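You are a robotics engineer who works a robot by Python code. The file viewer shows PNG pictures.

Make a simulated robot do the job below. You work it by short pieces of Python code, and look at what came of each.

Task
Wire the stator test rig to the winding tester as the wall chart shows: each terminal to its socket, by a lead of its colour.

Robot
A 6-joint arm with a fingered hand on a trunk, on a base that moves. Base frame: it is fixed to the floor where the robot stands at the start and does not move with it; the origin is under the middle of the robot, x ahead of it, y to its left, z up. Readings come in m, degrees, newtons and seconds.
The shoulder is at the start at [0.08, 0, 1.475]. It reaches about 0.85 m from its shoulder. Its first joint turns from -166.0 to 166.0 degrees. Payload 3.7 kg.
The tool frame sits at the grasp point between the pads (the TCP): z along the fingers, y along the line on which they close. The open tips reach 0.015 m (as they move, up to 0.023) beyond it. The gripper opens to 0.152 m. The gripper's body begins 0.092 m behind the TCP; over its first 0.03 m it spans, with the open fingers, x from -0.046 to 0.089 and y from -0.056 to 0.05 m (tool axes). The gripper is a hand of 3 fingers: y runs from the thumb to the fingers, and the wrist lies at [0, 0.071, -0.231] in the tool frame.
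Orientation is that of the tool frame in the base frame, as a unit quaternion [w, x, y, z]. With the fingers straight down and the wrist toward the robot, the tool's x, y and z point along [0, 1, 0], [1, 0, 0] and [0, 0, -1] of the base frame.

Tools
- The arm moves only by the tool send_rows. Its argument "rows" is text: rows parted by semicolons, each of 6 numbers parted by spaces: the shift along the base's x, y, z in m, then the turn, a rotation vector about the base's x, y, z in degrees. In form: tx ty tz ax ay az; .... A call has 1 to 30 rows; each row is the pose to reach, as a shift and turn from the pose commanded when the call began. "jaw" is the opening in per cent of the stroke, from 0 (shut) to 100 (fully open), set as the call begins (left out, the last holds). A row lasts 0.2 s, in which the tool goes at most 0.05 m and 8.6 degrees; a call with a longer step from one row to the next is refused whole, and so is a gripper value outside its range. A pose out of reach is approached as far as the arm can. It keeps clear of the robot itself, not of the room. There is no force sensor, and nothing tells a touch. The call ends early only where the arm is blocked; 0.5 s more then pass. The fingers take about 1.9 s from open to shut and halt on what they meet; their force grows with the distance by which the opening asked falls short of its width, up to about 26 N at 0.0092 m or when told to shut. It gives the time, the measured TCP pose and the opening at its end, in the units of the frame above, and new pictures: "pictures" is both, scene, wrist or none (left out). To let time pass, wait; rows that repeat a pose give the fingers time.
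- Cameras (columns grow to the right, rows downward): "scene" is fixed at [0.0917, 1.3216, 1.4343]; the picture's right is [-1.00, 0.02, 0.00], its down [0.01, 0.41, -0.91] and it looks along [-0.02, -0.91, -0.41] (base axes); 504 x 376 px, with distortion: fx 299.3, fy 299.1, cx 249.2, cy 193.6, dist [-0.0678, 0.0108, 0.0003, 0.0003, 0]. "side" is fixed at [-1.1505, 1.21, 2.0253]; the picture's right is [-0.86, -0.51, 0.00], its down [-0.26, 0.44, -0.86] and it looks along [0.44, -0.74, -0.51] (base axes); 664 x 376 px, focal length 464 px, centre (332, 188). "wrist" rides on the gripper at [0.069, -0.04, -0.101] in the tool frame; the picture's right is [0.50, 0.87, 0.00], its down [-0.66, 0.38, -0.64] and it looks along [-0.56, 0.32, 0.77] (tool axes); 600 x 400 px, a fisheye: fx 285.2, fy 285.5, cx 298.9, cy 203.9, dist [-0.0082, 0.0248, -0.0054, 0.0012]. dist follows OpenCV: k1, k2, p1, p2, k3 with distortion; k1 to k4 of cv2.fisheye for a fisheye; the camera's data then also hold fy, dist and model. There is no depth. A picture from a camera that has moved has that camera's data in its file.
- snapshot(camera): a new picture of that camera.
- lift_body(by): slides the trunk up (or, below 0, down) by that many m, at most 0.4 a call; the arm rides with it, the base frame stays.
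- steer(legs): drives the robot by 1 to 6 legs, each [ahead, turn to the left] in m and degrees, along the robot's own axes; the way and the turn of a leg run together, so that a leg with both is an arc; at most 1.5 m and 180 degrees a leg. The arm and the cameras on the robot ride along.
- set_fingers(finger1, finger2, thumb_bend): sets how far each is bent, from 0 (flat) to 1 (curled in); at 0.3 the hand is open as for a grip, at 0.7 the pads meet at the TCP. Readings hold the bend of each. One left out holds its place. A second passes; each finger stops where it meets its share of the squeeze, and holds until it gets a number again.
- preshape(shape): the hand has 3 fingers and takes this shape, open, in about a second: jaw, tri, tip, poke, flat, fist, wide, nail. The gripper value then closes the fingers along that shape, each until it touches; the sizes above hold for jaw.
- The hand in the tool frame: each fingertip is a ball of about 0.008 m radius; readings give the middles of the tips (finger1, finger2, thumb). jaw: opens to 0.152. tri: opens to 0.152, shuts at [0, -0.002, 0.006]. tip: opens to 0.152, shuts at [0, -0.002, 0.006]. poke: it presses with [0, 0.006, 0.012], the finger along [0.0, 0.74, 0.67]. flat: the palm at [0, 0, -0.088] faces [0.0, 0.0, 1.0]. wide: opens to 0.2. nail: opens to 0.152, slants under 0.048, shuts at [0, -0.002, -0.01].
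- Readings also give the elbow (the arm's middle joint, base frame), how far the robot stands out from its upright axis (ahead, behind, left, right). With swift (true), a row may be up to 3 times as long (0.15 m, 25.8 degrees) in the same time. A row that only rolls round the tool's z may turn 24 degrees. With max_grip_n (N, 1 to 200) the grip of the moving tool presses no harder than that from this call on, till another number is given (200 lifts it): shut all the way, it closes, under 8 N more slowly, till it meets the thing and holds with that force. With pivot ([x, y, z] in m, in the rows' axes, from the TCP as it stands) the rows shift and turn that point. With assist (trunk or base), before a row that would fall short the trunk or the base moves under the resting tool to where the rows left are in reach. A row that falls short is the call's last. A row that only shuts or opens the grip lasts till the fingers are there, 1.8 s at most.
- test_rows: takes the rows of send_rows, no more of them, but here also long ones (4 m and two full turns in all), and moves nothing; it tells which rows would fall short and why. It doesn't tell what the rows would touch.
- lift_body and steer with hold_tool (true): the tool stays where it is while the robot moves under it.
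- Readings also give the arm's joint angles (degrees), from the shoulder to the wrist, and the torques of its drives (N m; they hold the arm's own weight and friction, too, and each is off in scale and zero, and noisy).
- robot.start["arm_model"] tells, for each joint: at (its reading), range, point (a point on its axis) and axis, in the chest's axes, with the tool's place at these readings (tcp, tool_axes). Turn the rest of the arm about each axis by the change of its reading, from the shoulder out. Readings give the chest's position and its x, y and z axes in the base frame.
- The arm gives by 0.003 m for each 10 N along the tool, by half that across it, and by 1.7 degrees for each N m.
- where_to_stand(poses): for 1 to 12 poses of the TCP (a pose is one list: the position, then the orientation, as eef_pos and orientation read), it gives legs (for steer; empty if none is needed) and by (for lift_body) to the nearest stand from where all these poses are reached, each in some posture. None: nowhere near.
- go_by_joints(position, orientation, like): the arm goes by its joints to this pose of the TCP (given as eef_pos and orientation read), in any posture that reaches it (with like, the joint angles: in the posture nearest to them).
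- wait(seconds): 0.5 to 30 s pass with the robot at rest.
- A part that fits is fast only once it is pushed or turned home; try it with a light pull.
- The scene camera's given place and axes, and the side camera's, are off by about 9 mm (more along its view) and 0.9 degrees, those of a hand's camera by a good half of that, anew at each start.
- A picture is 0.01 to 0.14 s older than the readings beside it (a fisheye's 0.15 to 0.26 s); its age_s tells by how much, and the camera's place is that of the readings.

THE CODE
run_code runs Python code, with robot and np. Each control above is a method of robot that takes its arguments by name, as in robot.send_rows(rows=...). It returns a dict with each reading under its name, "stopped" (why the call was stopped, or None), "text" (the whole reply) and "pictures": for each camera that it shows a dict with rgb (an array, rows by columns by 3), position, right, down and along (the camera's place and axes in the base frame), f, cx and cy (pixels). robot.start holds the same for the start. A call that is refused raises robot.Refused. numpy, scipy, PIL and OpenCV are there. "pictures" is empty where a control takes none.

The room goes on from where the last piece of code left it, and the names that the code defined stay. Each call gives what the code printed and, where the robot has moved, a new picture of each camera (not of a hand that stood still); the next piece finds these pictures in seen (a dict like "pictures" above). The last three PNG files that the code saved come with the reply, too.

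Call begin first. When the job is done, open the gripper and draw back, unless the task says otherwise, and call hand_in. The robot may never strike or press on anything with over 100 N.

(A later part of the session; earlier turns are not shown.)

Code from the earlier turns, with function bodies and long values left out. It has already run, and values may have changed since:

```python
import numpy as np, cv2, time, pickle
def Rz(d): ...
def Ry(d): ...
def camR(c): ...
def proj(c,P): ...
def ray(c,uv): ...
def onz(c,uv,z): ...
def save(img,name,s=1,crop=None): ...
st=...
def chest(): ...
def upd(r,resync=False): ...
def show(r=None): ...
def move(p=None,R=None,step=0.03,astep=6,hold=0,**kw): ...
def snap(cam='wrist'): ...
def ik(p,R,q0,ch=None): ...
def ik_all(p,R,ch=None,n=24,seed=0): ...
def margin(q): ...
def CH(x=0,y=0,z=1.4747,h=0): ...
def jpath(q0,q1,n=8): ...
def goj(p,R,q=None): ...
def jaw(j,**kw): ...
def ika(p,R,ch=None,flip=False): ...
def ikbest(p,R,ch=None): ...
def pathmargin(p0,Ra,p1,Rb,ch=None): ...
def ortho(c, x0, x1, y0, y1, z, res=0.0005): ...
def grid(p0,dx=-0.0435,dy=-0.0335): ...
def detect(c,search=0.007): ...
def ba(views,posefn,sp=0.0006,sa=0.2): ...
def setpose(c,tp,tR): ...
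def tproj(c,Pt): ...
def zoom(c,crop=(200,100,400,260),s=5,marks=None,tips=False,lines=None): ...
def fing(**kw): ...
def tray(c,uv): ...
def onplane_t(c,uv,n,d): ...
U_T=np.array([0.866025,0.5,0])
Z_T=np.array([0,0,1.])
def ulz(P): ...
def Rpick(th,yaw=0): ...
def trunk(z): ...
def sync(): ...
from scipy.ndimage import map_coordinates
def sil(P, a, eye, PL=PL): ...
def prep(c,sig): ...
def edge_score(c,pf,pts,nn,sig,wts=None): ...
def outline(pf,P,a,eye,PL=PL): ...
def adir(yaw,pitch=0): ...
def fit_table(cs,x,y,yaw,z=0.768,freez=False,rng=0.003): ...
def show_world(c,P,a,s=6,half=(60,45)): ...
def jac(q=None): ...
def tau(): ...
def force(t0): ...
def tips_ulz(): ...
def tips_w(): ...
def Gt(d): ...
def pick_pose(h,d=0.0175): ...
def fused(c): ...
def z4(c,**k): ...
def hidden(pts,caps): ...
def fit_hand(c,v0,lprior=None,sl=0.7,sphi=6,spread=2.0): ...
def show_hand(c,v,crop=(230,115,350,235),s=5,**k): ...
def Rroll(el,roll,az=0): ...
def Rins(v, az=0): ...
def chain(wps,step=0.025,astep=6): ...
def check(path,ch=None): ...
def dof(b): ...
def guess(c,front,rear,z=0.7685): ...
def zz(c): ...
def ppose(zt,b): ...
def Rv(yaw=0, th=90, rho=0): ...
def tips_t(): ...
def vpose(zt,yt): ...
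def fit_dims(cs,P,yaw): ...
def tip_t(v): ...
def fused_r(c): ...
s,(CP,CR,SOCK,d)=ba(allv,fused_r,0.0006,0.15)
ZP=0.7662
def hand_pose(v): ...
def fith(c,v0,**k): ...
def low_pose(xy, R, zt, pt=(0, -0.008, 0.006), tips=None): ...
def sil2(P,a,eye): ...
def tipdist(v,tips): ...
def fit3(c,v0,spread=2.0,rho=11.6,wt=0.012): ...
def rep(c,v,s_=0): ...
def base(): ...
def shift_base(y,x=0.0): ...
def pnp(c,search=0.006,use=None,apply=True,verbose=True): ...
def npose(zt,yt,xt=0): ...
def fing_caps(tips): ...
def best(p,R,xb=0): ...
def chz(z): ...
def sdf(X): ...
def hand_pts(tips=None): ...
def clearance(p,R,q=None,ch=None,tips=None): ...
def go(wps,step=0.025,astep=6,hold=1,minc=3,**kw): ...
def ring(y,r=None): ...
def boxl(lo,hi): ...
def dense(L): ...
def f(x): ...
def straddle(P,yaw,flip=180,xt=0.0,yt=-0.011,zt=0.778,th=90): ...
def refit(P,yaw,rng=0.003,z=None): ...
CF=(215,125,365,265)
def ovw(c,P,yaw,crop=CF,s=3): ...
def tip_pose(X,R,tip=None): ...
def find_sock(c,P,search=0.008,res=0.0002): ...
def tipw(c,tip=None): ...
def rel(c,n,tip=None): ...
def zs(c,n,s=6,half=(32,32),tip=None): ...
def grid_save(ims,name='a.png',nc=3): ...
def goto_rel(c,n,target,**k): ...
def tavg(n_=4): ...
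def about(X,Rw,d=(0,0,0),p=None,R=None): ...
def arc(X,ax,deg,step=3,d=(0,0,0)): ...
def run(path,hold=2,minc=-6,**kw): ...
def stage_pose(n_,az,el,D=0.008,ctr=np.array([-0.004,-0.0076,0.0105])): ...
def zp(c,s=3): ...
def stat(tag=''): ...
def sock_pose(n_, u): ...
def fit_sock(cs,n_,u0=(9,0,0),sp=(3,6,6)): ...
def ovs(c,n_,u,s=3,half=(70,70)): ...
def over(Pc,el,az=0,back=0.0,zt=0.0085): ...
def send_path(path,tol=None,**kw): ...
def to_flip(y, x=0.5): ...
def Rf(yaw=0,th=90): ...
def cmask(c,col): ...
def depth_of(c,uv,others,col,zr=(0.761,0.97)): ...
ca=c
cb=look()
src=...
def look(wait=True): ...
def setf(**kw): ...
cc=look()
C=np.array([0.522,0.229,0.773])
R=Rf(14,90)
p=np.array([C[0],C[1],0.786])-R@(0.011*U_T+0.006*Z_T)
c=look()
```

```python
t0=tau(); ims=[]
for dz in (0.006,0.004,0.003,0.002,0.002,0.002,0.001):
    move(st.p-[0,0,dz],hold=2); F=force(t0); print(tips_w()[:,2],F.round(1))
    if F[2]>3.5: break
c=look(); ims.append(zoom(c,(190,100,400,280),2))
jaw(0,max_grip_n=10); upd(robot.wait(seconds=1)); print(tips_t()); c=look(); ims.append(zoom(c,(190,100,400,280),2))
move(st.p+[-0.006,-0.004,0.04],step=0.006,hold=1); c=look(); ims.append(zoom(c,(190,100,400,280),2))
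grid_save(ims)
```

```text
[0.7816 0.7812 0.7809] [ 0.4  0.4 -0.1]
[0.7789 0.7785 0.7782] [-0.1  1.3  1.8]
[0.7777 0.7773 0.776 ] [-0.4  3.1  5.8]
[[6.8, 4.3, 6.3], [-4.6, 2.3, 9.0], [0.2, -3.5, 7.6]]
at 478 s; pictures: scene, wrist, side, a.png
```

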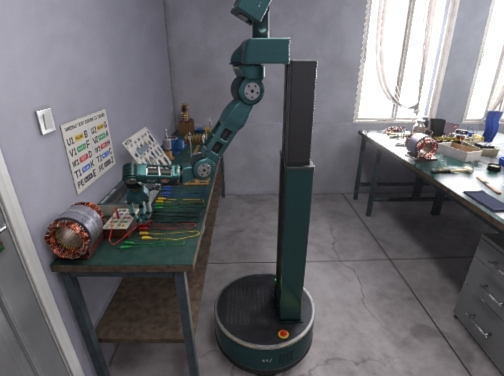

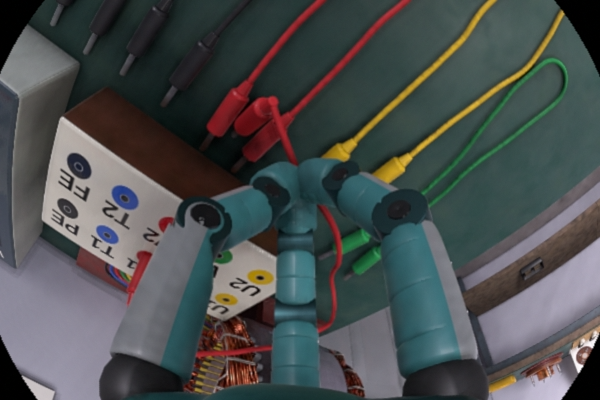

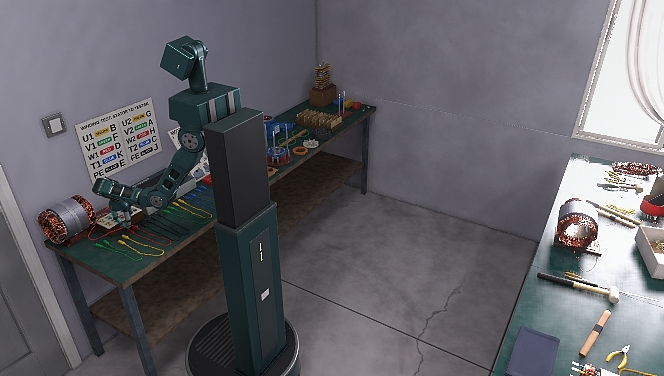

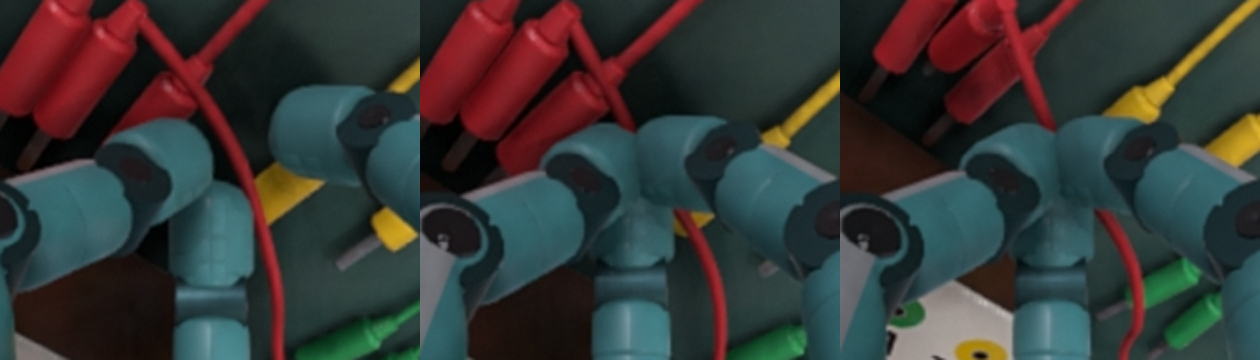

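```python
move(st.p+[-0.005,0.0,0.035],step=0.008,hold=1); c=look(); print(tips_t()); show()
save(c['rgb'],'a.png',2); save(snap('scene')['rgb'],'b.png',8,(90,180,210,270))
```

```text
[[6.8, 4.3, 6.3], [-4.6, 2.3, 9.0], [0.2, -3.5, 7.6]]
t 479.6 p [0.5223 0.2246 0.8542] z [-0.002  0.004 -1.   ] y [-0.238  0.971  0.004] w 0.0 q [-20.5, 28.4, 0.0, 79.0, -41.7, -107.3, -96.7] bend [0.7, 0.7, 0.7]
at 480 s; pictures: scene, wrist, side, a.png, b.png
```

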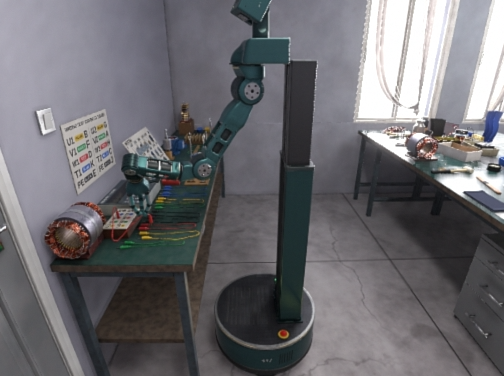

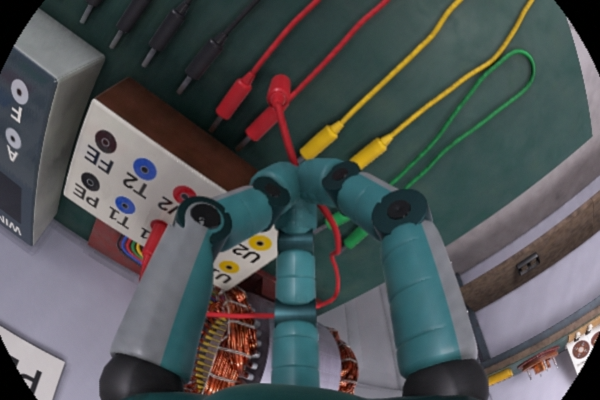

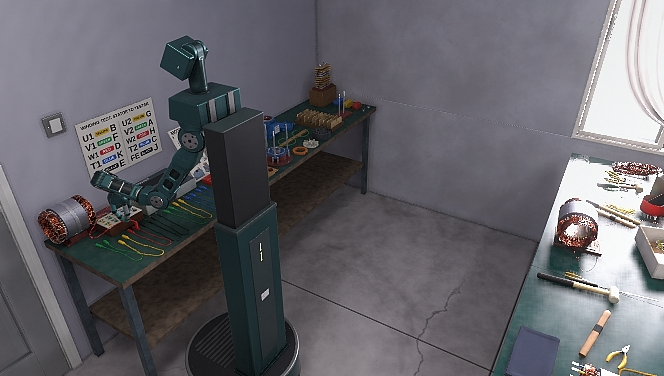

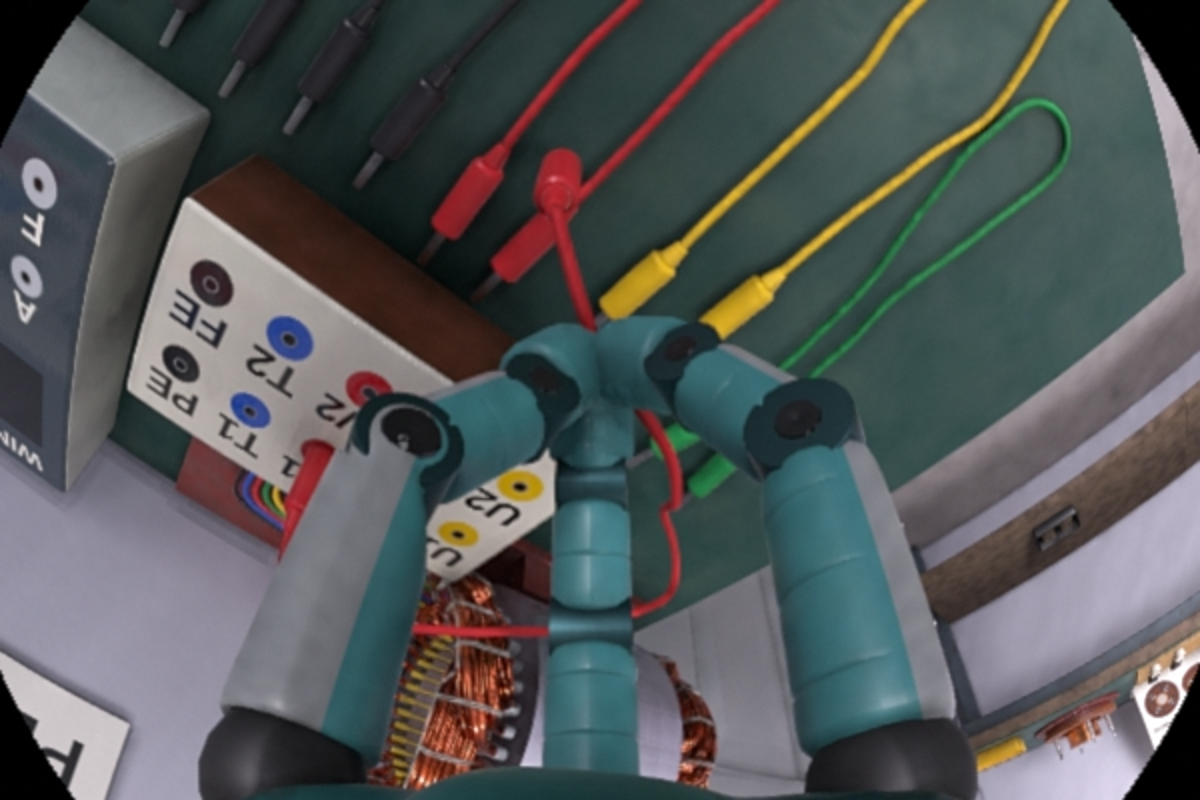

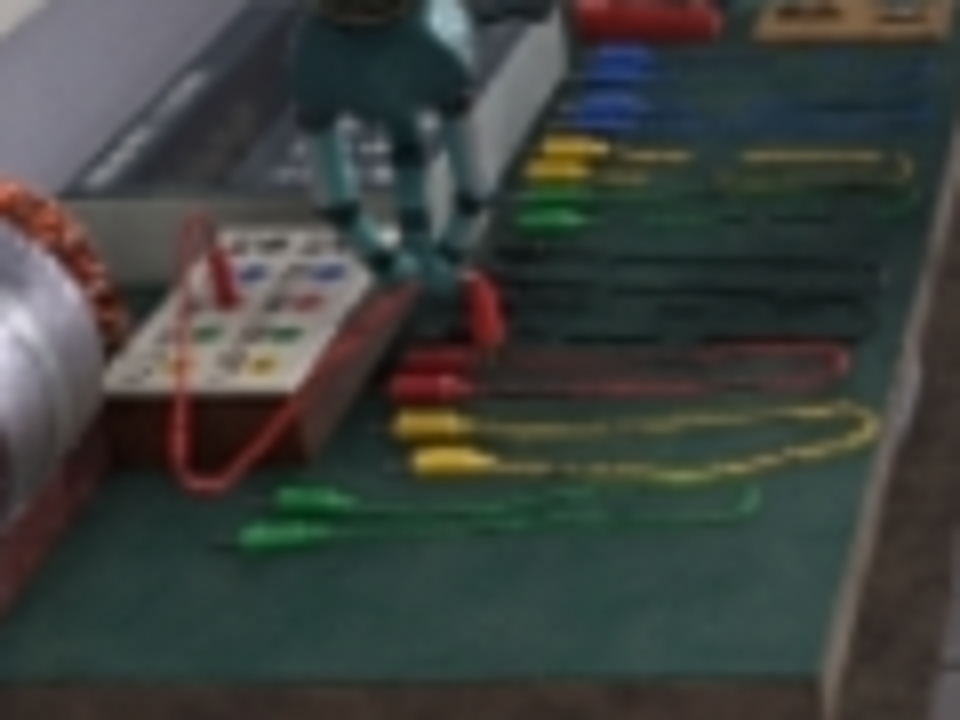

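```python
go([([0.525,0.30,0.86],Rf(25,85)),([0.535,0.415,0.855],Rf(30,80))],step=0.015,astep=4); c1=look()
go([([0.53,0.415,0.825],None),([0.51,0.41,0.805],None),([0.485,0.40,0.79],None),([0.475,0.395,0.783],None)],step=0.006,astep=4); c=look()
save(np.hstack([c1['rgb'],c['rgb']]),'a.png')
```

```text
at 488 s; pictures: scene, wrist, side, a.png
```

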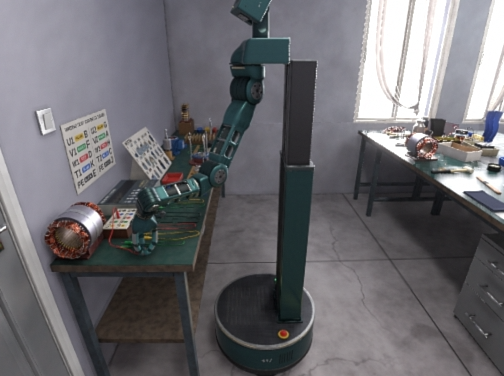

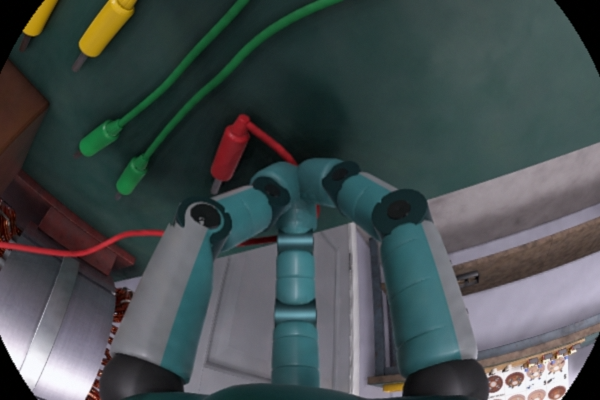

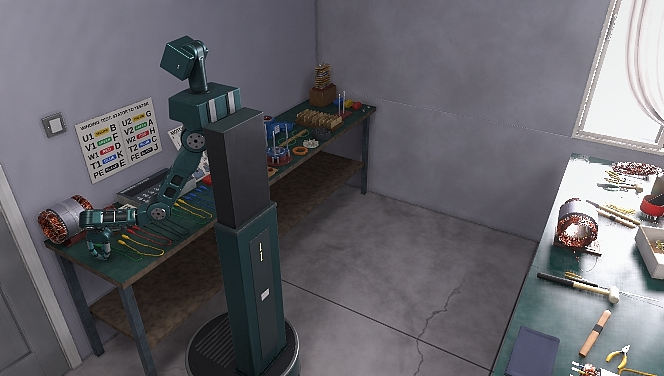

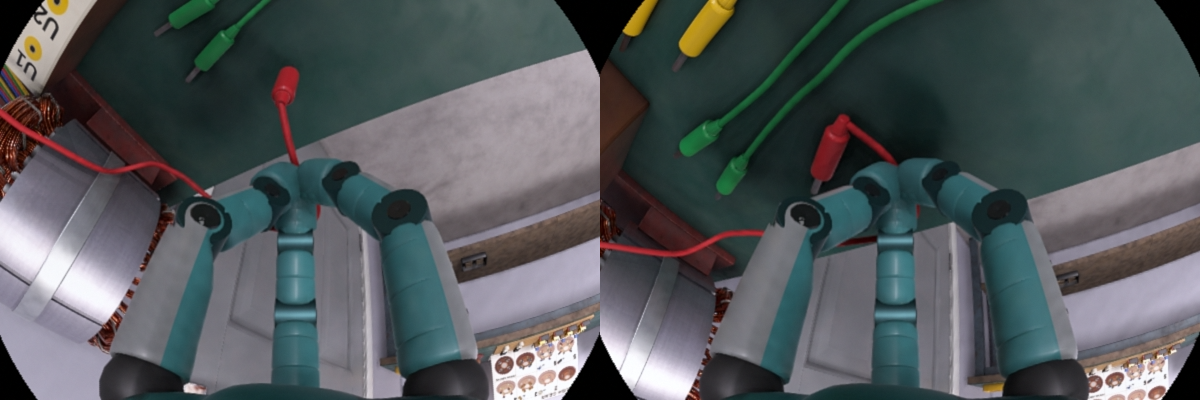

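```python
move(st.p+[-0.005,0.004,-0.004],step=0.004); jaw(20); go([(st.p+[0.01,-0.015,0.04],Rf(20,85))],step=0.01,jaw=50); c=look()
save(c['rgb'],'a.png',1.5); save(ortho(c,0.42,0.60,0.30,0.46,ZP,0.00025),'b.png')
```

```text
at 492 s; pictures: scene, wrist, side, a.png, b.png
```

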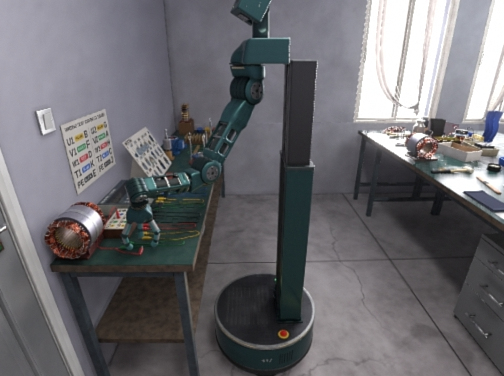

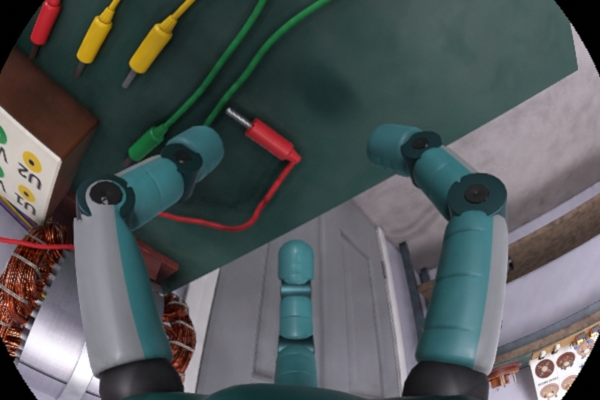

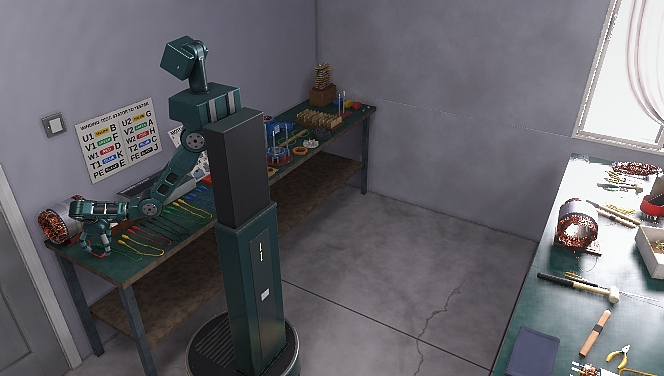

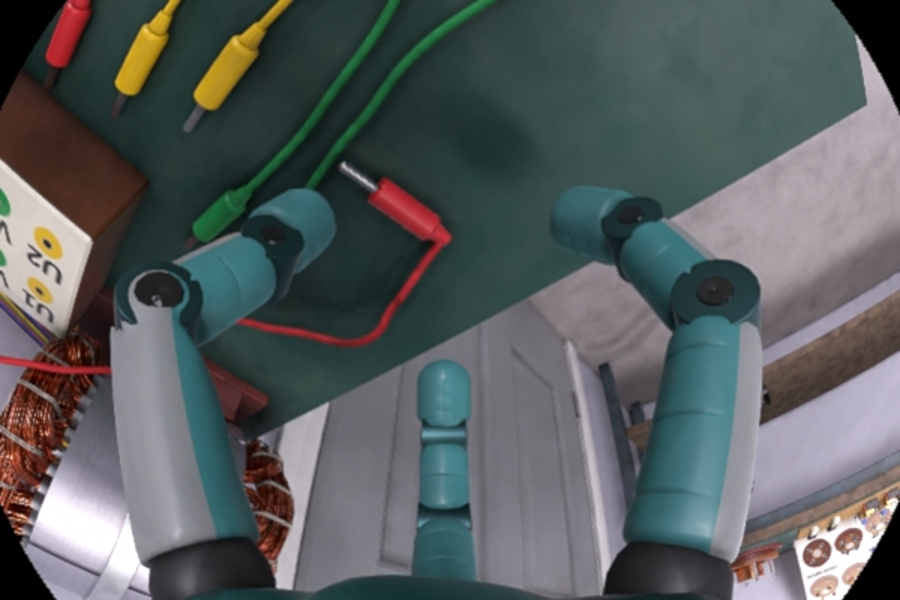

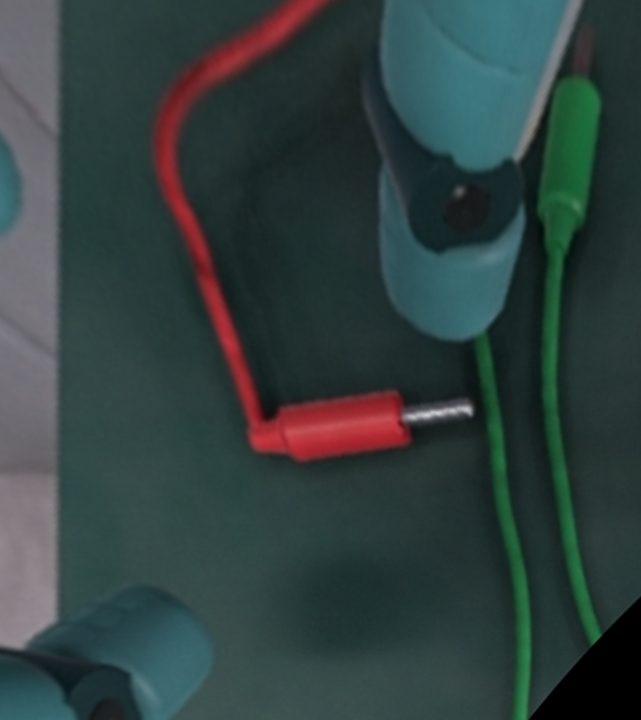

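```python
P,yaw,s_=fit_table([c],0.4935,0.374,-83,z=ZP); print(P,yaw,s_)
F2D=np.array([-0.866025,0.5,0])
def st2(P,yaw,zt,off=0.011):
    R=Rv(yaw-120,90); return np.array([P[0],P[1],zt])-R@(F2D*off+0.006*Z_T),R
for z in (1.3,1.33,1.36): print(z,[round(ikbest(*st2(P,y_,0.77),chz(z))[1]) for y_ in (-83,-60,-30,0,20)],[round(ikbest(*st2(P,y_,0.80),chz(z))[1]) for y_ in (-83,-60,-30,0,20)])
```

```text
[0.4936 0.3733 0.7662] -81.15056878915331 3.7033229690559213
1.3 [5, 6, 18, 34, 39] [-5, 0, 13, 29, 36]
1.33 [-99, 15, 24, 39, 42] [5, 6, 18, 34, 39]
1.36 [-99, -99, 31, 45, 46] [-99, 15, 24, 39, 42]
at 492 s; pictures: none, as the robot has not moved
```

```python
src=r'''
def touch_down(zs=(0.773,0.7708,0.7693,0.768),Fmax=2.5,verbose=False):
    # lower until the tips press lightly on the table; heights are those of the tips' middles
    z0=(st.p+st.R@[0,0,0.006])[2]; move(st.p+[0,0,zs[0]-z0],step=0.005,hold=2); t0=tavg(2)[0]; z0=zs[0]
    for z in zs[1:]:
        move(st.p+[0,0,z-z0],hold=2); z0=z; F=force(t0)
        if verbose: print(z,tips_w()[:,2],F.round(1))
        if F[2]>Fmax: break
    print('down at',z0,tips_w()[:,2],F.round(1))
def tavg(n_=2):
    T=[]
    for k in range(n_): upd(robot.wait(seconds=0.5)); T.append(tau())
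    return np.mean(T,0),np.std(T,0)
'''
open('h31.py','w').write(src); exec(src)
trunk(1.32); jaw(25); setf(finger1=0.70,finger2=0.59,thumb_bend=0.70)
p,R=st2(P,-69,0.79,0.013); go([(p,R)],step=0.01,astep=4); c=look(); ims=[ovw(c,P,yaw)]
touch_down(); c=look(); ims.append(ovw(c,P,yaw))
jaw(0,max_grip_n=6); upd(robot.wait(seconds=1)); print(tips_t())
move(st.p+[0,0,0.008],step=0.003,hold=1); c=look(); ims.append(zoom(c,CF,3)); print(tips_t())
grid_save(ims)
```

```text
down at 0.768 [0.7695 0.7693 0.7691] [-0.2 -0.5  1.9]
[[6.1, 3.0, 6.5], [-17.6, 10.0, 5.7], [-0.2, -6.2, 6.6]]
[[6.1, 3.0, 6.5], [-16.9, 9.5, 5.1], [-0.2, -6.2, 6.6]]
at 506 s; pictures: scene, wrist, side, a.png
```

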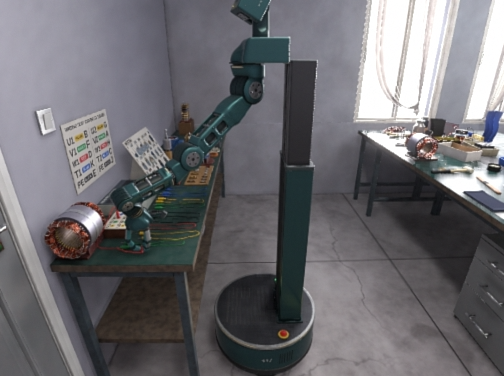

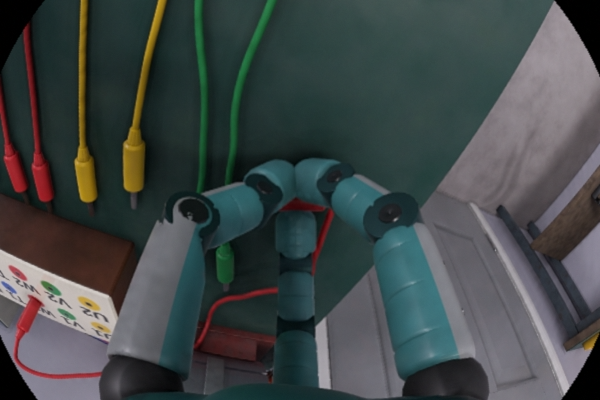

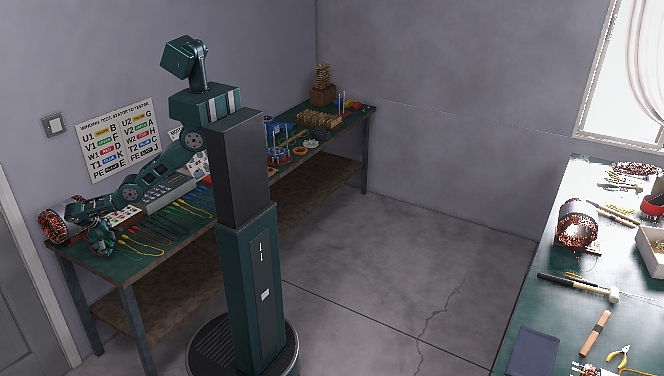

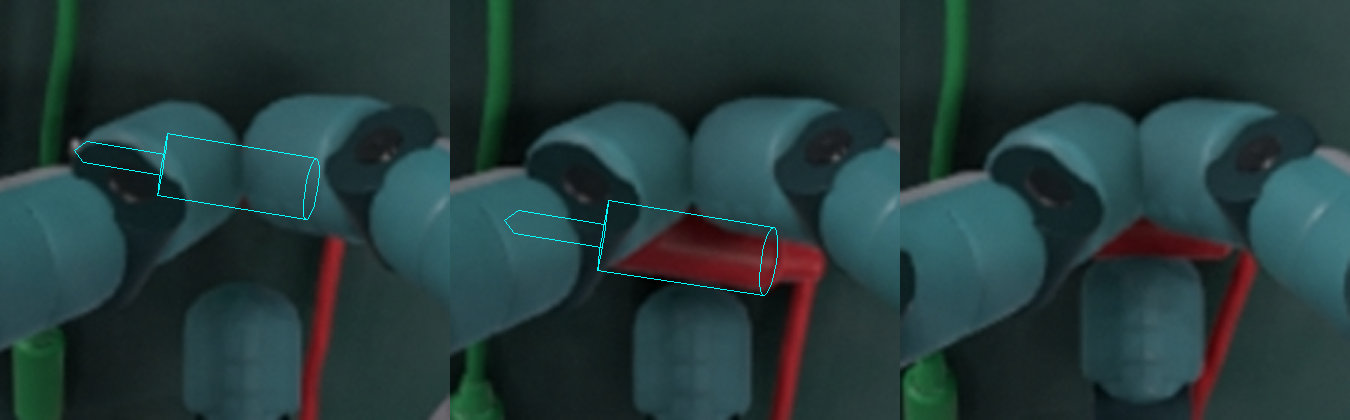

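```python
def at2(x,y,yaw,zt): return st2([x,y],yaw,zt,0.008)
go([at2(0.495,0.385,-50,0.785),at2(0.51,0.395,-10,0.785),at2(0.55,0.39,25,0.785),at2(0.553,0.39,25,0.7715)],step=0.008,astep=4)
setf(finger2=0.6); setf(finger1=0.62,thumb_bend=0.62); move(st.p+[0,0,0.012],step=0.003); 
go([(st.p+[0,0,0.035],None)],step=0.01,jaw=45); c=look()
save(ortho(c,0.48,0.64,0.31,0.47,ZP,0.00025),'b.png')
```

```text
at 518 s; pictures: scene, wrist, side, b.png
```

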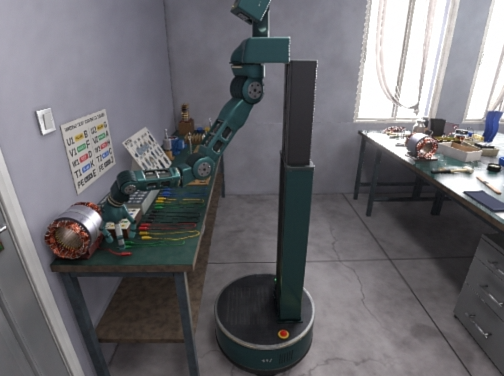

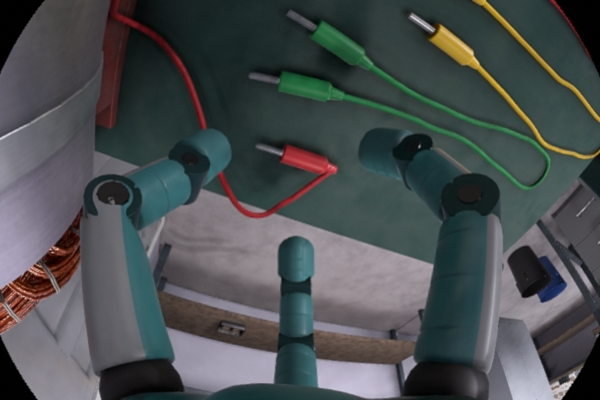

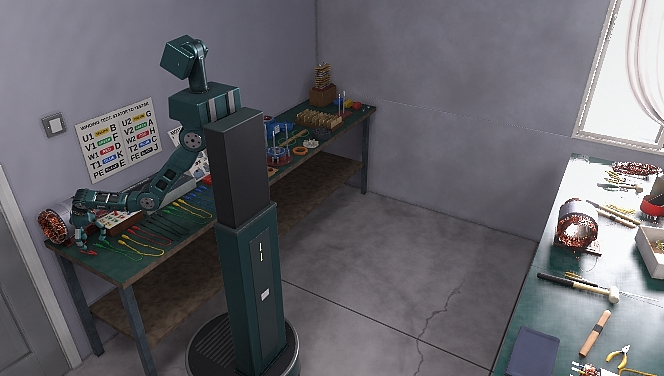

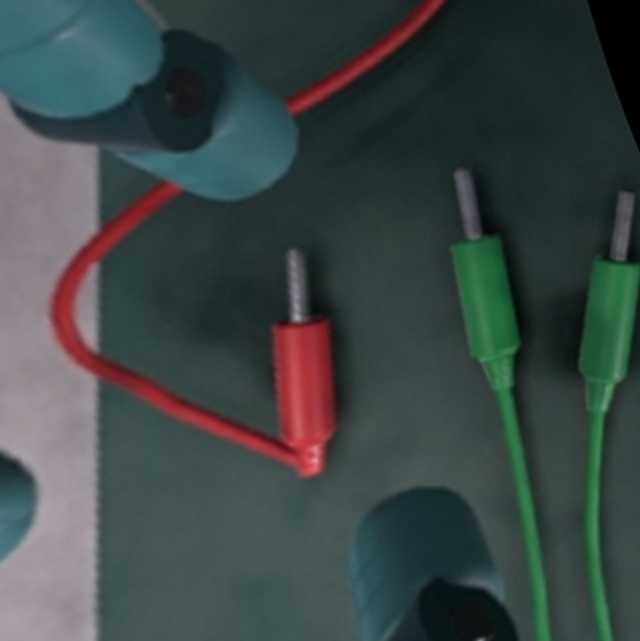

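```python
tipsC=np.array([[.0105,.006,.006],[-.0105,.006,.006],[0,-.011,.006]])
for yb in (0.137,0.05):
    print('base',yb)
    for n_ in ('U1','V1','PE','U2','FE','A','C','E','F','K'):
        o=[]
        for az in (30,0,-30,-60,-90):
            b=(-99,)
            for z in np.arange(1.15,1.42,0.025):
                ch=CH(y=yb,z=z); R=Rv(az,90); m=99; cl=99
                for dz in (0.015,0.065):
                    p=SOCK[n_]+[0,0,dz]; q,mm=ikbest(p,R,ch); m=min(m,mm)
                if m>b[0]: 
                    p=SOCK[n_]+[0,0,0.021]; b=(m,z,clearance(p,R,ikbest(p,R,ch)[0],ch,tipsC)[0] if m>0 else 0)
            o.append('%4d: %3d@%.2f c%3d'%(az,*b) if b[0]>3 else '%4d:      --     '%az)
        print('%-3s'%n_,' '.join(o))
print([(z,[round(ikbest(*straddle([0.545,0.394],y_,zt=0.768),chz(z))[1]) for y_ in (5,15,25)]) for z in (1.26,1.28,1.3,1.32)])
```

```text
base 0.137
U1    30:      --         0:  19@1.25 c-32  -30:  37@1.30 c-23  -60:  17@1.37 c -6  -90:   9@1.37 c -2
V1    30:      --         0:  20@1.27 c  1  -30:  36@1.32 c 10  -60:  21@1.37 c 22  -90:   4@1.37 c 16
PE    30:      --         0:  11@1.25 c 28  -30:  32@1.32 c 28  -60:  32@1.37 c 28  -90:      --     
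U2    30:      --         0:  25@1.35 c-16  -30:  43@1.37 c  5  -60:  15@1.40 c -6  -90:  10@1.40 c 15
FE    30:      --         0:  17@1.35 c 28  -30:  34@1.37 c 28  -60:  33@1.40 c 28  -90:      --     
A     30:      --         0:   7@1.22 c 28  -30:  27@1.30 c 28  -60:  38@1.35 c 28  -90:   5@1.40 c 28
C     30:      --         0:      --       -30:  21@1.25 c 28  -60:  38@1.30 c 28  -90:  14@1.37 c 28
E     30:      --         0:      --       -30:  15@1.15 c 28  -60:  34@1.25 c 28  -90:  20@1.32 c 28
F     30:      --         0:  10@1.32 c 28  -30:  30@1.37 c 28  -60:  42@1.40 c 28  -90:   5@1.40 c 28
K     30:      --         0:      --       -30:  17@1.27 c 28  -60:  35@1.32 c 28  -90:  24@1.40 c 28
base 0.05
U1    30:      --         0:  23@1.22 c-32  -30:  37@1.27 c-23  -60:   6@1.35 c -6  -90:  18@1.32 c -2
V1    30:      --         0:  21@1.25 c  1  -30:  37@1.27 c 10  -60:   9@1.35 c 22  -90:  15@1.35 c 16
PE    30:      --         0:  19@1.27 c 28  -30:  37@1.32 c 28  -60:  23@1.37 c 28  -90:   3@1.40 c 28
U2    30:   8@1.25 c  3    0:  27@1.32 c-16  -30:  38@1.35 c  5  -60:   4@1.40 c -6  -90:  24@1.40 c 15
FE    30:      --         0:  21@1.35 c 28  -30:  39@1.37 c 28  -60:  21@1.40 c 28  -90:   3@1.40 c 28
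A     30:      --         0:  14@1.27 c 28  -30:  32@1.32 c 28  -60:  31@1.37 c 28  -90:      --     
C     30:      --         0:   6@1.22 c 28  -30:  26@1.30 c 28  -60:  37@1.35 c 28  -90:      --     
E     30:      --         0:      --       -30:  23@1.27 c 28  -60:  38@1.32 c 28  -90:  11@1.37 c 28
F     30:      --         0:  15@1.35 c 28  -30:  37@1.40 c 28  -60:  30@1.40 c 28  -90:      --     
K     30:      --         0:   6@1.30 c 28  -30:  25@1.35 c 28  -60:  42@1.37 c 28  -90:  12@1.40 c 28
[(1.26, [-99, -99, 24]), (1.28, [-99, -99, -99]), (1.3, [-99, -99, -99]), (1.32, [-99, -99, -99])]
at 518 s; pictures: none, as the robot has not moved
```

```python
for yb in (0.137,0.22):
    print([(z,[(round(ikbest(*straddle([0.545,0.394],y_,zt=0.768),CH(y=yb,z=z))[1]),round(ikbest(*straddle([0.545,0.394],y_,zt=0.80),CH(y=yb,z=z))[1])) for y_ in (5,15)]) for z in (1.2,1.23,1.26,1.29,1.32)])
for yb in (0.22,):
    for n_ in ('D','B','A','F'):
        print(n_,[(z,round(min(ikbest(SOCK[n_]+[0,0,dz],Rv(-60,90),CH(y=yb,z=z))[1] for dz in (0.015,0.065)))) for z in (1.15,1.2,1.25,1.3)])
    print([(z,round(ikbest(*stage_pose('U2',0,0),CH(y=yb,z=z))[1]),round(ikbest(*stage_pose('U2',-30,80),CH(y=yb,z=z))[1])) for z in (1.2,1.25,1.3)])
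```

```text
[(1.2, [(8, 1), (8, 3)]), (1.23, [(-99, 7), (15, 8)]), (1.26, [(-99, -99), (-99, 14)]), (1.29, [(-99, -99), (-99, -99)]), (1.32, [(-99, -99), (-99, -99)])]
[(1.2, [(-1, -5), (3, -1)]), (1.23, [(4, -1), (8, 3)]), (1.26, [(10, 4), (13, 7)]), (1.29, [(17, 9), (19, 12)]), (1.32, [(-99, 16), (27, 18)])]
D [(1.15, 27), (1.2, 22), (1.25, -99), (1.3, -99)]
B [(1.15, 20), (1.2, 26), (1.25, 33), (1.3, 22)]
A [(1.15, 19), (1.2, 25), (1.25, 31), (1.3, 37)]
F [(1.15, 11), (1.2, 16), (1.25, 23), (1.3, 30)]
[(1.2, 51, 17), (1.25, 63, 25), (1.3, 57, 33)]
at 518 s; pictures: none, as the robot has not moved
```

```python
src=r'''
def rebase(y):
    # raise the arm with the trunk, shift sideways, come down again with the trunk
    z0=st.r['chest position'][2]; up=min(1.475-z0,max(0,1.04-st.p[2]))
    print('tool radius',np.hypot(*(st.p[:2]-base()[:2])),'tool z',st.p[2]+up)
    assert st.p[2]+up>0.985 and np.hypot(*(st.p[:2]-base()[:2]))<0.56
    upd(robot.lift_body(by=float(up)),resync=True); shift_base(y)
'''
open('h32.py','w').write(src); exec(src)
P,yaw,s_=fit_table([c],0.545,0.394,5,z=ZP); print(P,yaw,s_)
go([([0.53,0.33,0.85],Rf(50,75)),([0.50,0.22,0.89],Rf(10,55))],jaw=25)
rebase(0.22); show()
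upd(robot.lift_body(by=-0.12),resync=True); trunk(1.29); show()
```

```text
[0.5442 0.394  0.7662] 3.631388034067704 3.426816914833786
tool radius 0.5106966614341629 tool z 1.0384000000000002
base [ 0.0018  0.2209 -0.5   ] [0.0052, 0.2182, 1.4742]
t 532.6 p [0.5062 0.3043 1.0381] z [ 0.564  0.102 -0.82 ] y [-0.167  0.986  0.008] w 0.0367 q [-25.9, 4.4, 0.0, 113.6, -47.4, -94.4, -75.4] bend [0.6, 0.6, 0.6]
t 536.3 p [0.5044 0.3026 0.9189] z [ 0.564  0.103 -0.819] y [-0.169  0.986  0.007] w 0.0367 q [-25.8, 9.8, 0.0, 123.0, -49.1, -104.3, -86.7] bend [0.6, 0.6, 0.6]
at 536 s; pictures: scene, wrist, side
```

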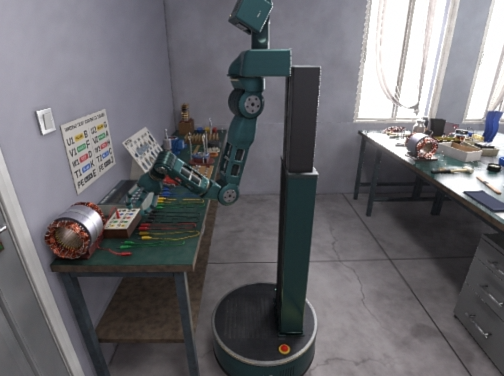

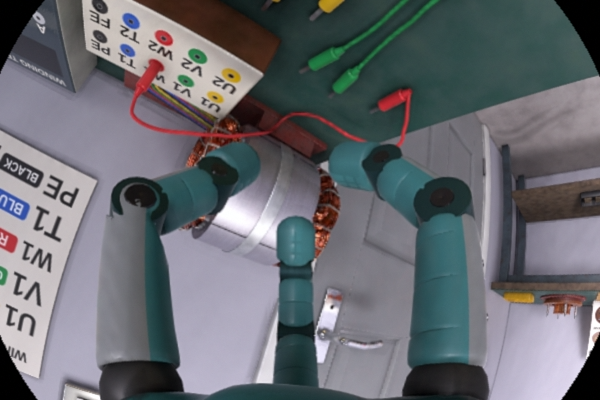

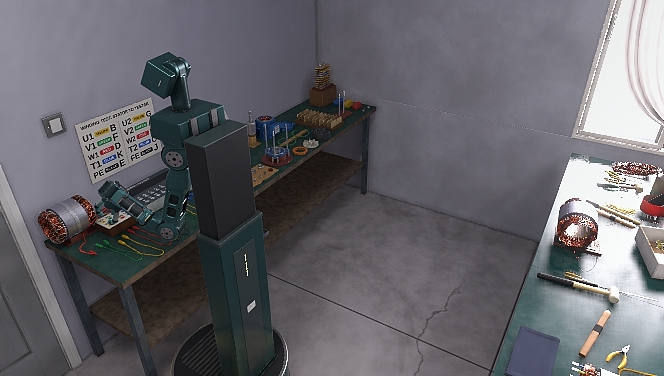

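```python
src=r'''
def pick_hover(P,yaw,hyaw=None,xt=-0.004,yt=-0.0105,th=90,via=None):
    hy=yaw if hyaw is None else hyaw
    setf(finger1=0.70,finger2=0.70,thumb_bend=0.605)
    p,R=straddle(P,hy,xt=xt,yt=yt,zt=0.783,th=th)
    go((via or [])+[(p+[0,0,0.025],R)],step=0.03,astep=7); go([(p,R)],step=0.01,minc=-4)
    c,P,yaw=refit(P,yaw)
    if hyaw is None: hy=yaw
    p,R=straddle(P,hy,xt=xt,yt=yt,zt=0.783,th=th); dev=c['fp']-c['cp']; dev[2]=0
    move(p-dev,R,hold=1); print('clearance at table',clearance(st.p-[0,0,0.014],R))
    return c,P,yaw
def pick_close(P,yaw):
    global AX
    touch_down(); c,P,yaw=refit(P,yaw,rng=0.0015); ims=[ovw(c,P,yaw)]
    AX=(c['fR'].T@(P-c['fp']))[0]
    jaw(0,max_grip_n=6); upd(robot.wait(seconds=1)); print(tips_t())
    move(st.p+[0,0,0.006],step=0.002); move(st.p+[-0.004,0,0.014],step=0.005,hold=1); jaw(0,max_grip_n=9); c=look(); print(tips_t())
    ims.append(zoom(c,CF,3)); held=c['tips'][2,1]<-0.0155
    print('HELD' if held else 'NOT HELD'); return c,ims,held
'''
open('h33.py','w').write(src); exec(src)
c,P,yaw=pick_hover(P,yaw,hyaw=9,xt=-0.001); ims=[ovw(c,P,yaw)]
c,im2,held=pick_close(P,yaw); grid_save(ims+im2)
```

```text
plug [0.5446 0.3956 0.7662] yaw 4.6 score 3.45 tool [-0.8 -8.8 22.5]
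clearance at table (22.0, 'dj1', 'table')
down at 0.7693 [0.7728 0.7719 0.772 ] [-1.4  0.2  4.6]
plug [0.5445 0.3951 0.7662] yaw 4.3 score 3.46 tool [ -0.9 -10.9  10.4]
[[6.3, 3.0, 7.7], [-6.7, 4.0, 10.0], [-0.4, -18.0, 5.6]]
[[6.3, 3.9, 7.4], [-5.7, 3.5, 7.7], [0.0, -7.6, 6.9]]
NOT HELD
at 553 s; pictures: scene, wrist, side, a.png
```

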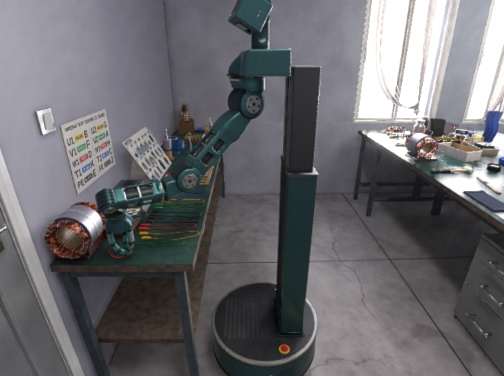

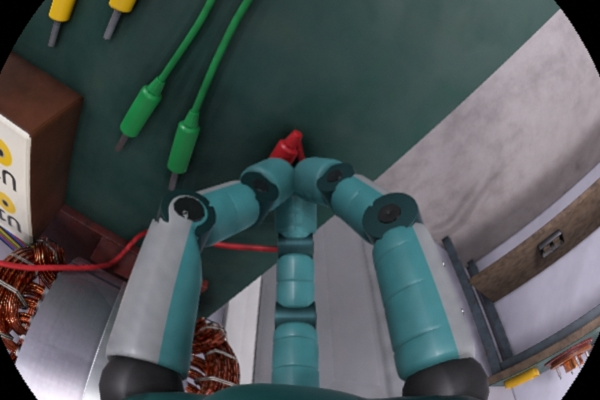

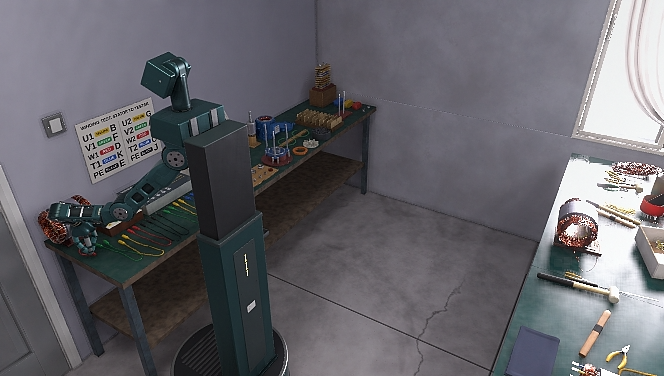

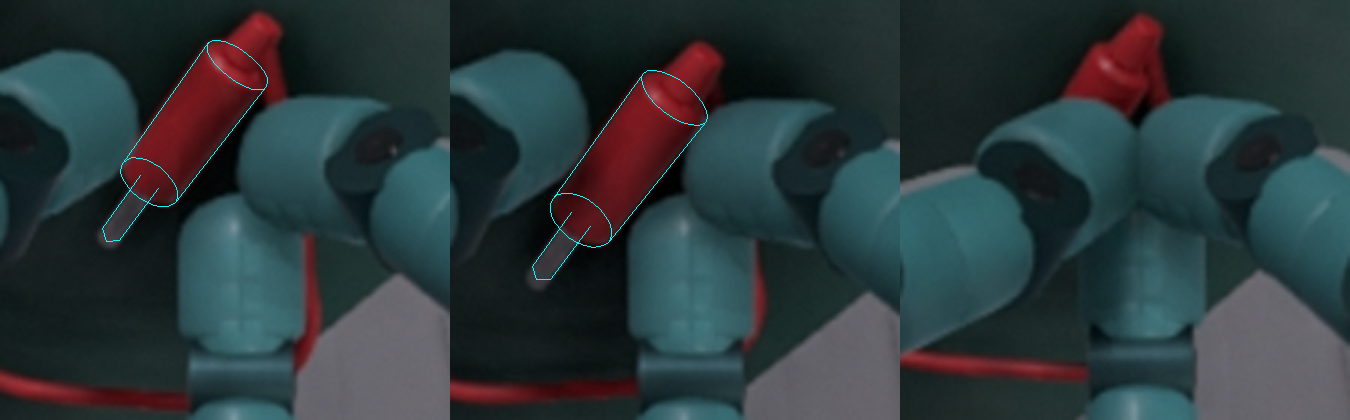

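```python
go([(st.p+[0,0,0.025],None)],step=0.01,jaw=60); c=look(); c1=c
P,yaw,s_=fit_table([c],P[0],P[1],yaw,z=ZP); print(P,yaw,s_)
go([(st.p+[-0.03,-0.03,0.0],Rf(30,80))]); c2=look()
save(np.hstack([ortho(c1,0.48,0.64,0.32,0.48,ZP,0.0003),ortho(c2,0.48,0.64,0.32,0.48,ZP,0.0003)]),'a.png')
```

```text
[0.5444 0.3983 0.7662] 7.8473958020619445 3.3897894078952038
at 556 s; pictures: scene, wrist, side, a.png
```

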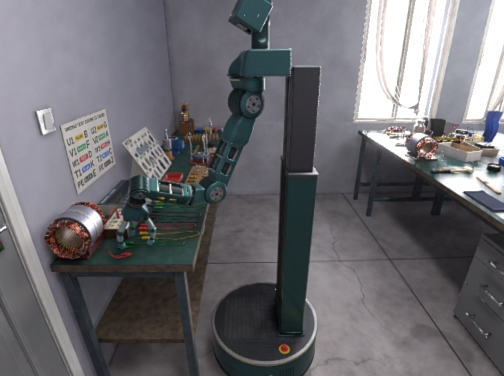

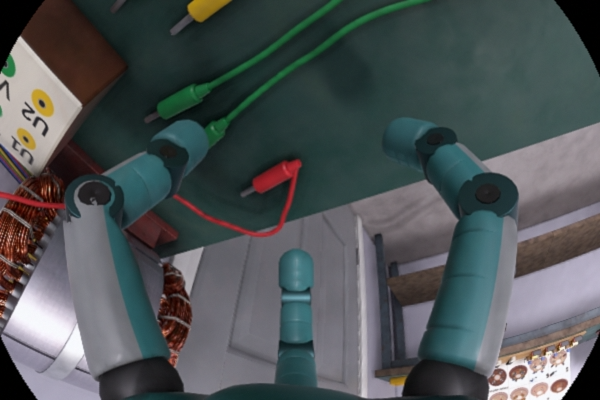

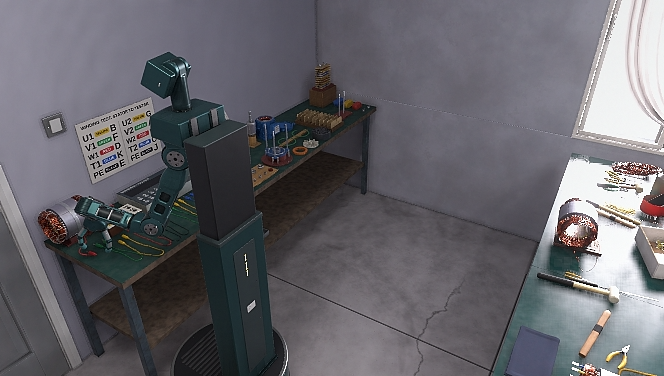

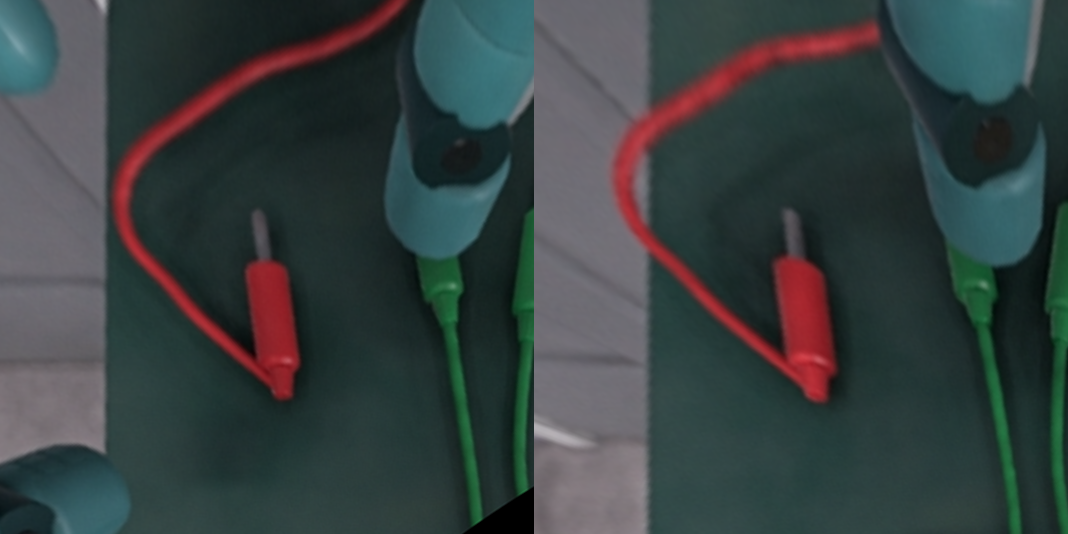

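```python
def opx(c,x,y,z=ZP): return proj(c,[x,y,z])[0]
for px,py in ((230,345),(195,315),(160,275),(130,235),(122,195),(150,145),(230,85)):
    uv=opx(c1,0.64-py*0.0003,0.48-px*0.0003); print((px,py),depth_of(c1,uv,[c2],'red')[:2])
```

```text
(230, 345) [([0.5355, 0.4101, 0.7686], 0.36)]
(195, 315) [([0.5432, 0.4195, 0.771], 0.35)]
(160, 275) [([0.5519, 0.427, 0.7765], 0.33)]
(130, 235) [([0.5589, 0.4318, 0.7831], 0.32)]
(122, 195) [([0.5692, 0.4336, 0.7837], 0.28)]
(150, 145) [([0.5805, 0.4249, 0.7861], 0.28)]
(230, 85) [([0.5994, 0.4051, 0.7827], 0.32)]
at 556 s; pictures: none, as the robot has not moved
```

```python
C=np.array([0.549,0.4245,0.775]); jaw(15); setf(finger1=0.70,finger2=0.70,thumb_bend=0.635)
p,R=straddle(C,38,yt=-0.0085,zt=0.7745); print(ikbest(p,R)[1])
go([(p+[0,0,0.03],R),(p+[0,0,0.012],R)],step=0.015); c=look(); ims=[zoom(c,CF,3,marks=proj(c,[C]))]
move(p,step=0.004,hold=2); c=look(); ims.append(zoom(c,CF,3,marks=proj(c,[C])))
jaw(0,max_grip_n=10); upd(robot.wait(seconds=1)); print(tips_t())
go([(st.p+[-0.01,-0.005,0.035],None),(st.p+[-0.03,-0.02,0.075],Rf(38,75))],step=0.008); c=look(); ims.append(zoom(c,(180,20,400,225),2.0455)[:420,:450] if False else cv2.resize(c['rgb'][20:244,180:420],(450,420)))
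grid_save(ims)
```

```text
26.16724315191226
[[4.3, 2.9, 9.0], [-5.1, 2.8, 8.5], [0.5, -11.1, 6.4]]
at 568 s; pictures: scene, wrist, side, a.png
```

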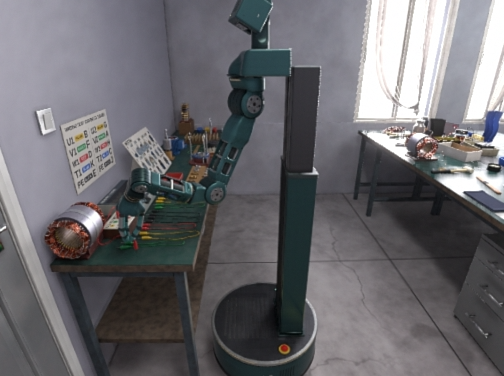

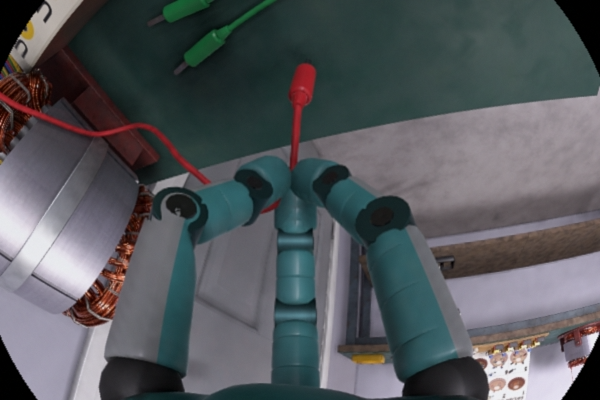

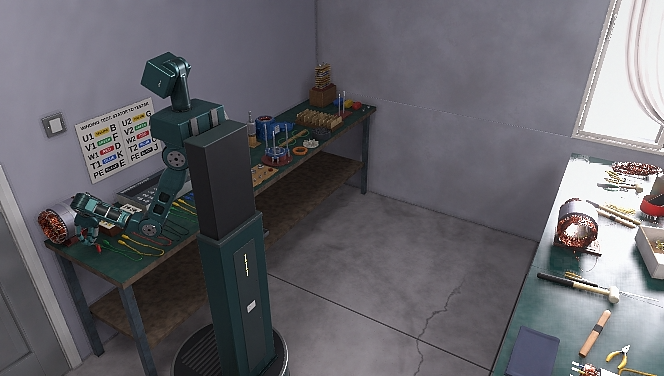

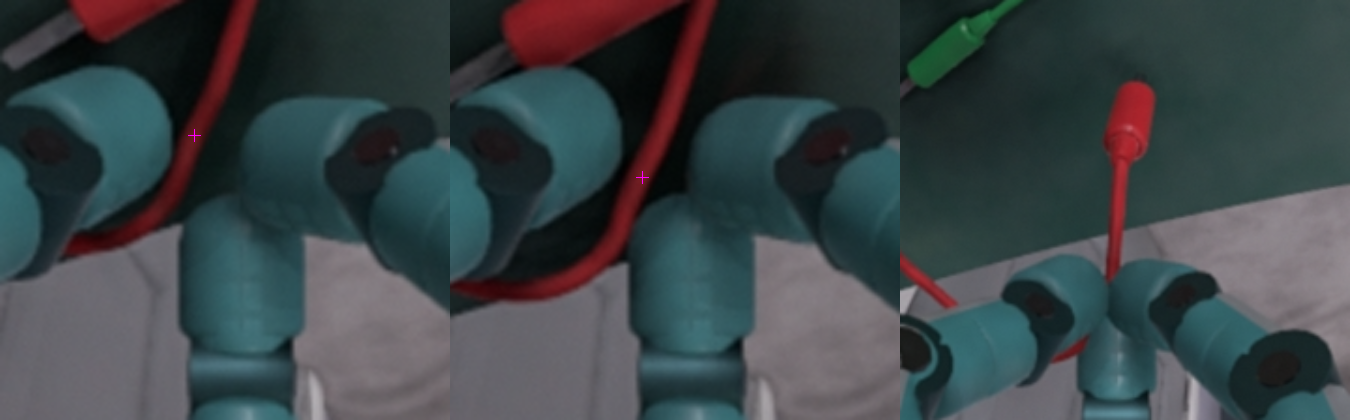

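```python
print(onz(c,[(308,60)],0.765),onz(c,[(308,60)],0.775))
p0=st.p.copy()
go([(p0+[-0.015,0.005,0.0],None),(p0+[-0.013,0.005,-0.02],None),(p0+[0.012,0.008,-0.04],None),(p0+[0.035,0.011,-0.06],Rf(38,82)),(p0+[0.042,0.012,-0.074],Rf(38,85))],step=0.005,astep=3)
c=look(); c1=c; show()
jaw(20); upd(robot.wait(seconds=1)); c=look()
save(np.hstack([c1['rgb'],c['rgb']]),'a.png')
```

```text
[[0.5061 0.3853 0.765 ]] [[0.5035 0.3815 0.775 ]]
t 574.5 p [0.5552 0.4249 0.7827] z [ 0.068  0.053 -0.996] y [-0.619  0.786 -0.   ] w 0.0003 q [-31.8, 33.6, 0.0, 61.4, -39.3, -85.7, -95.3] bend [0.7, 0.7, 0.69]
at 577 s; pictures: scene, wrist, side, a.png
```

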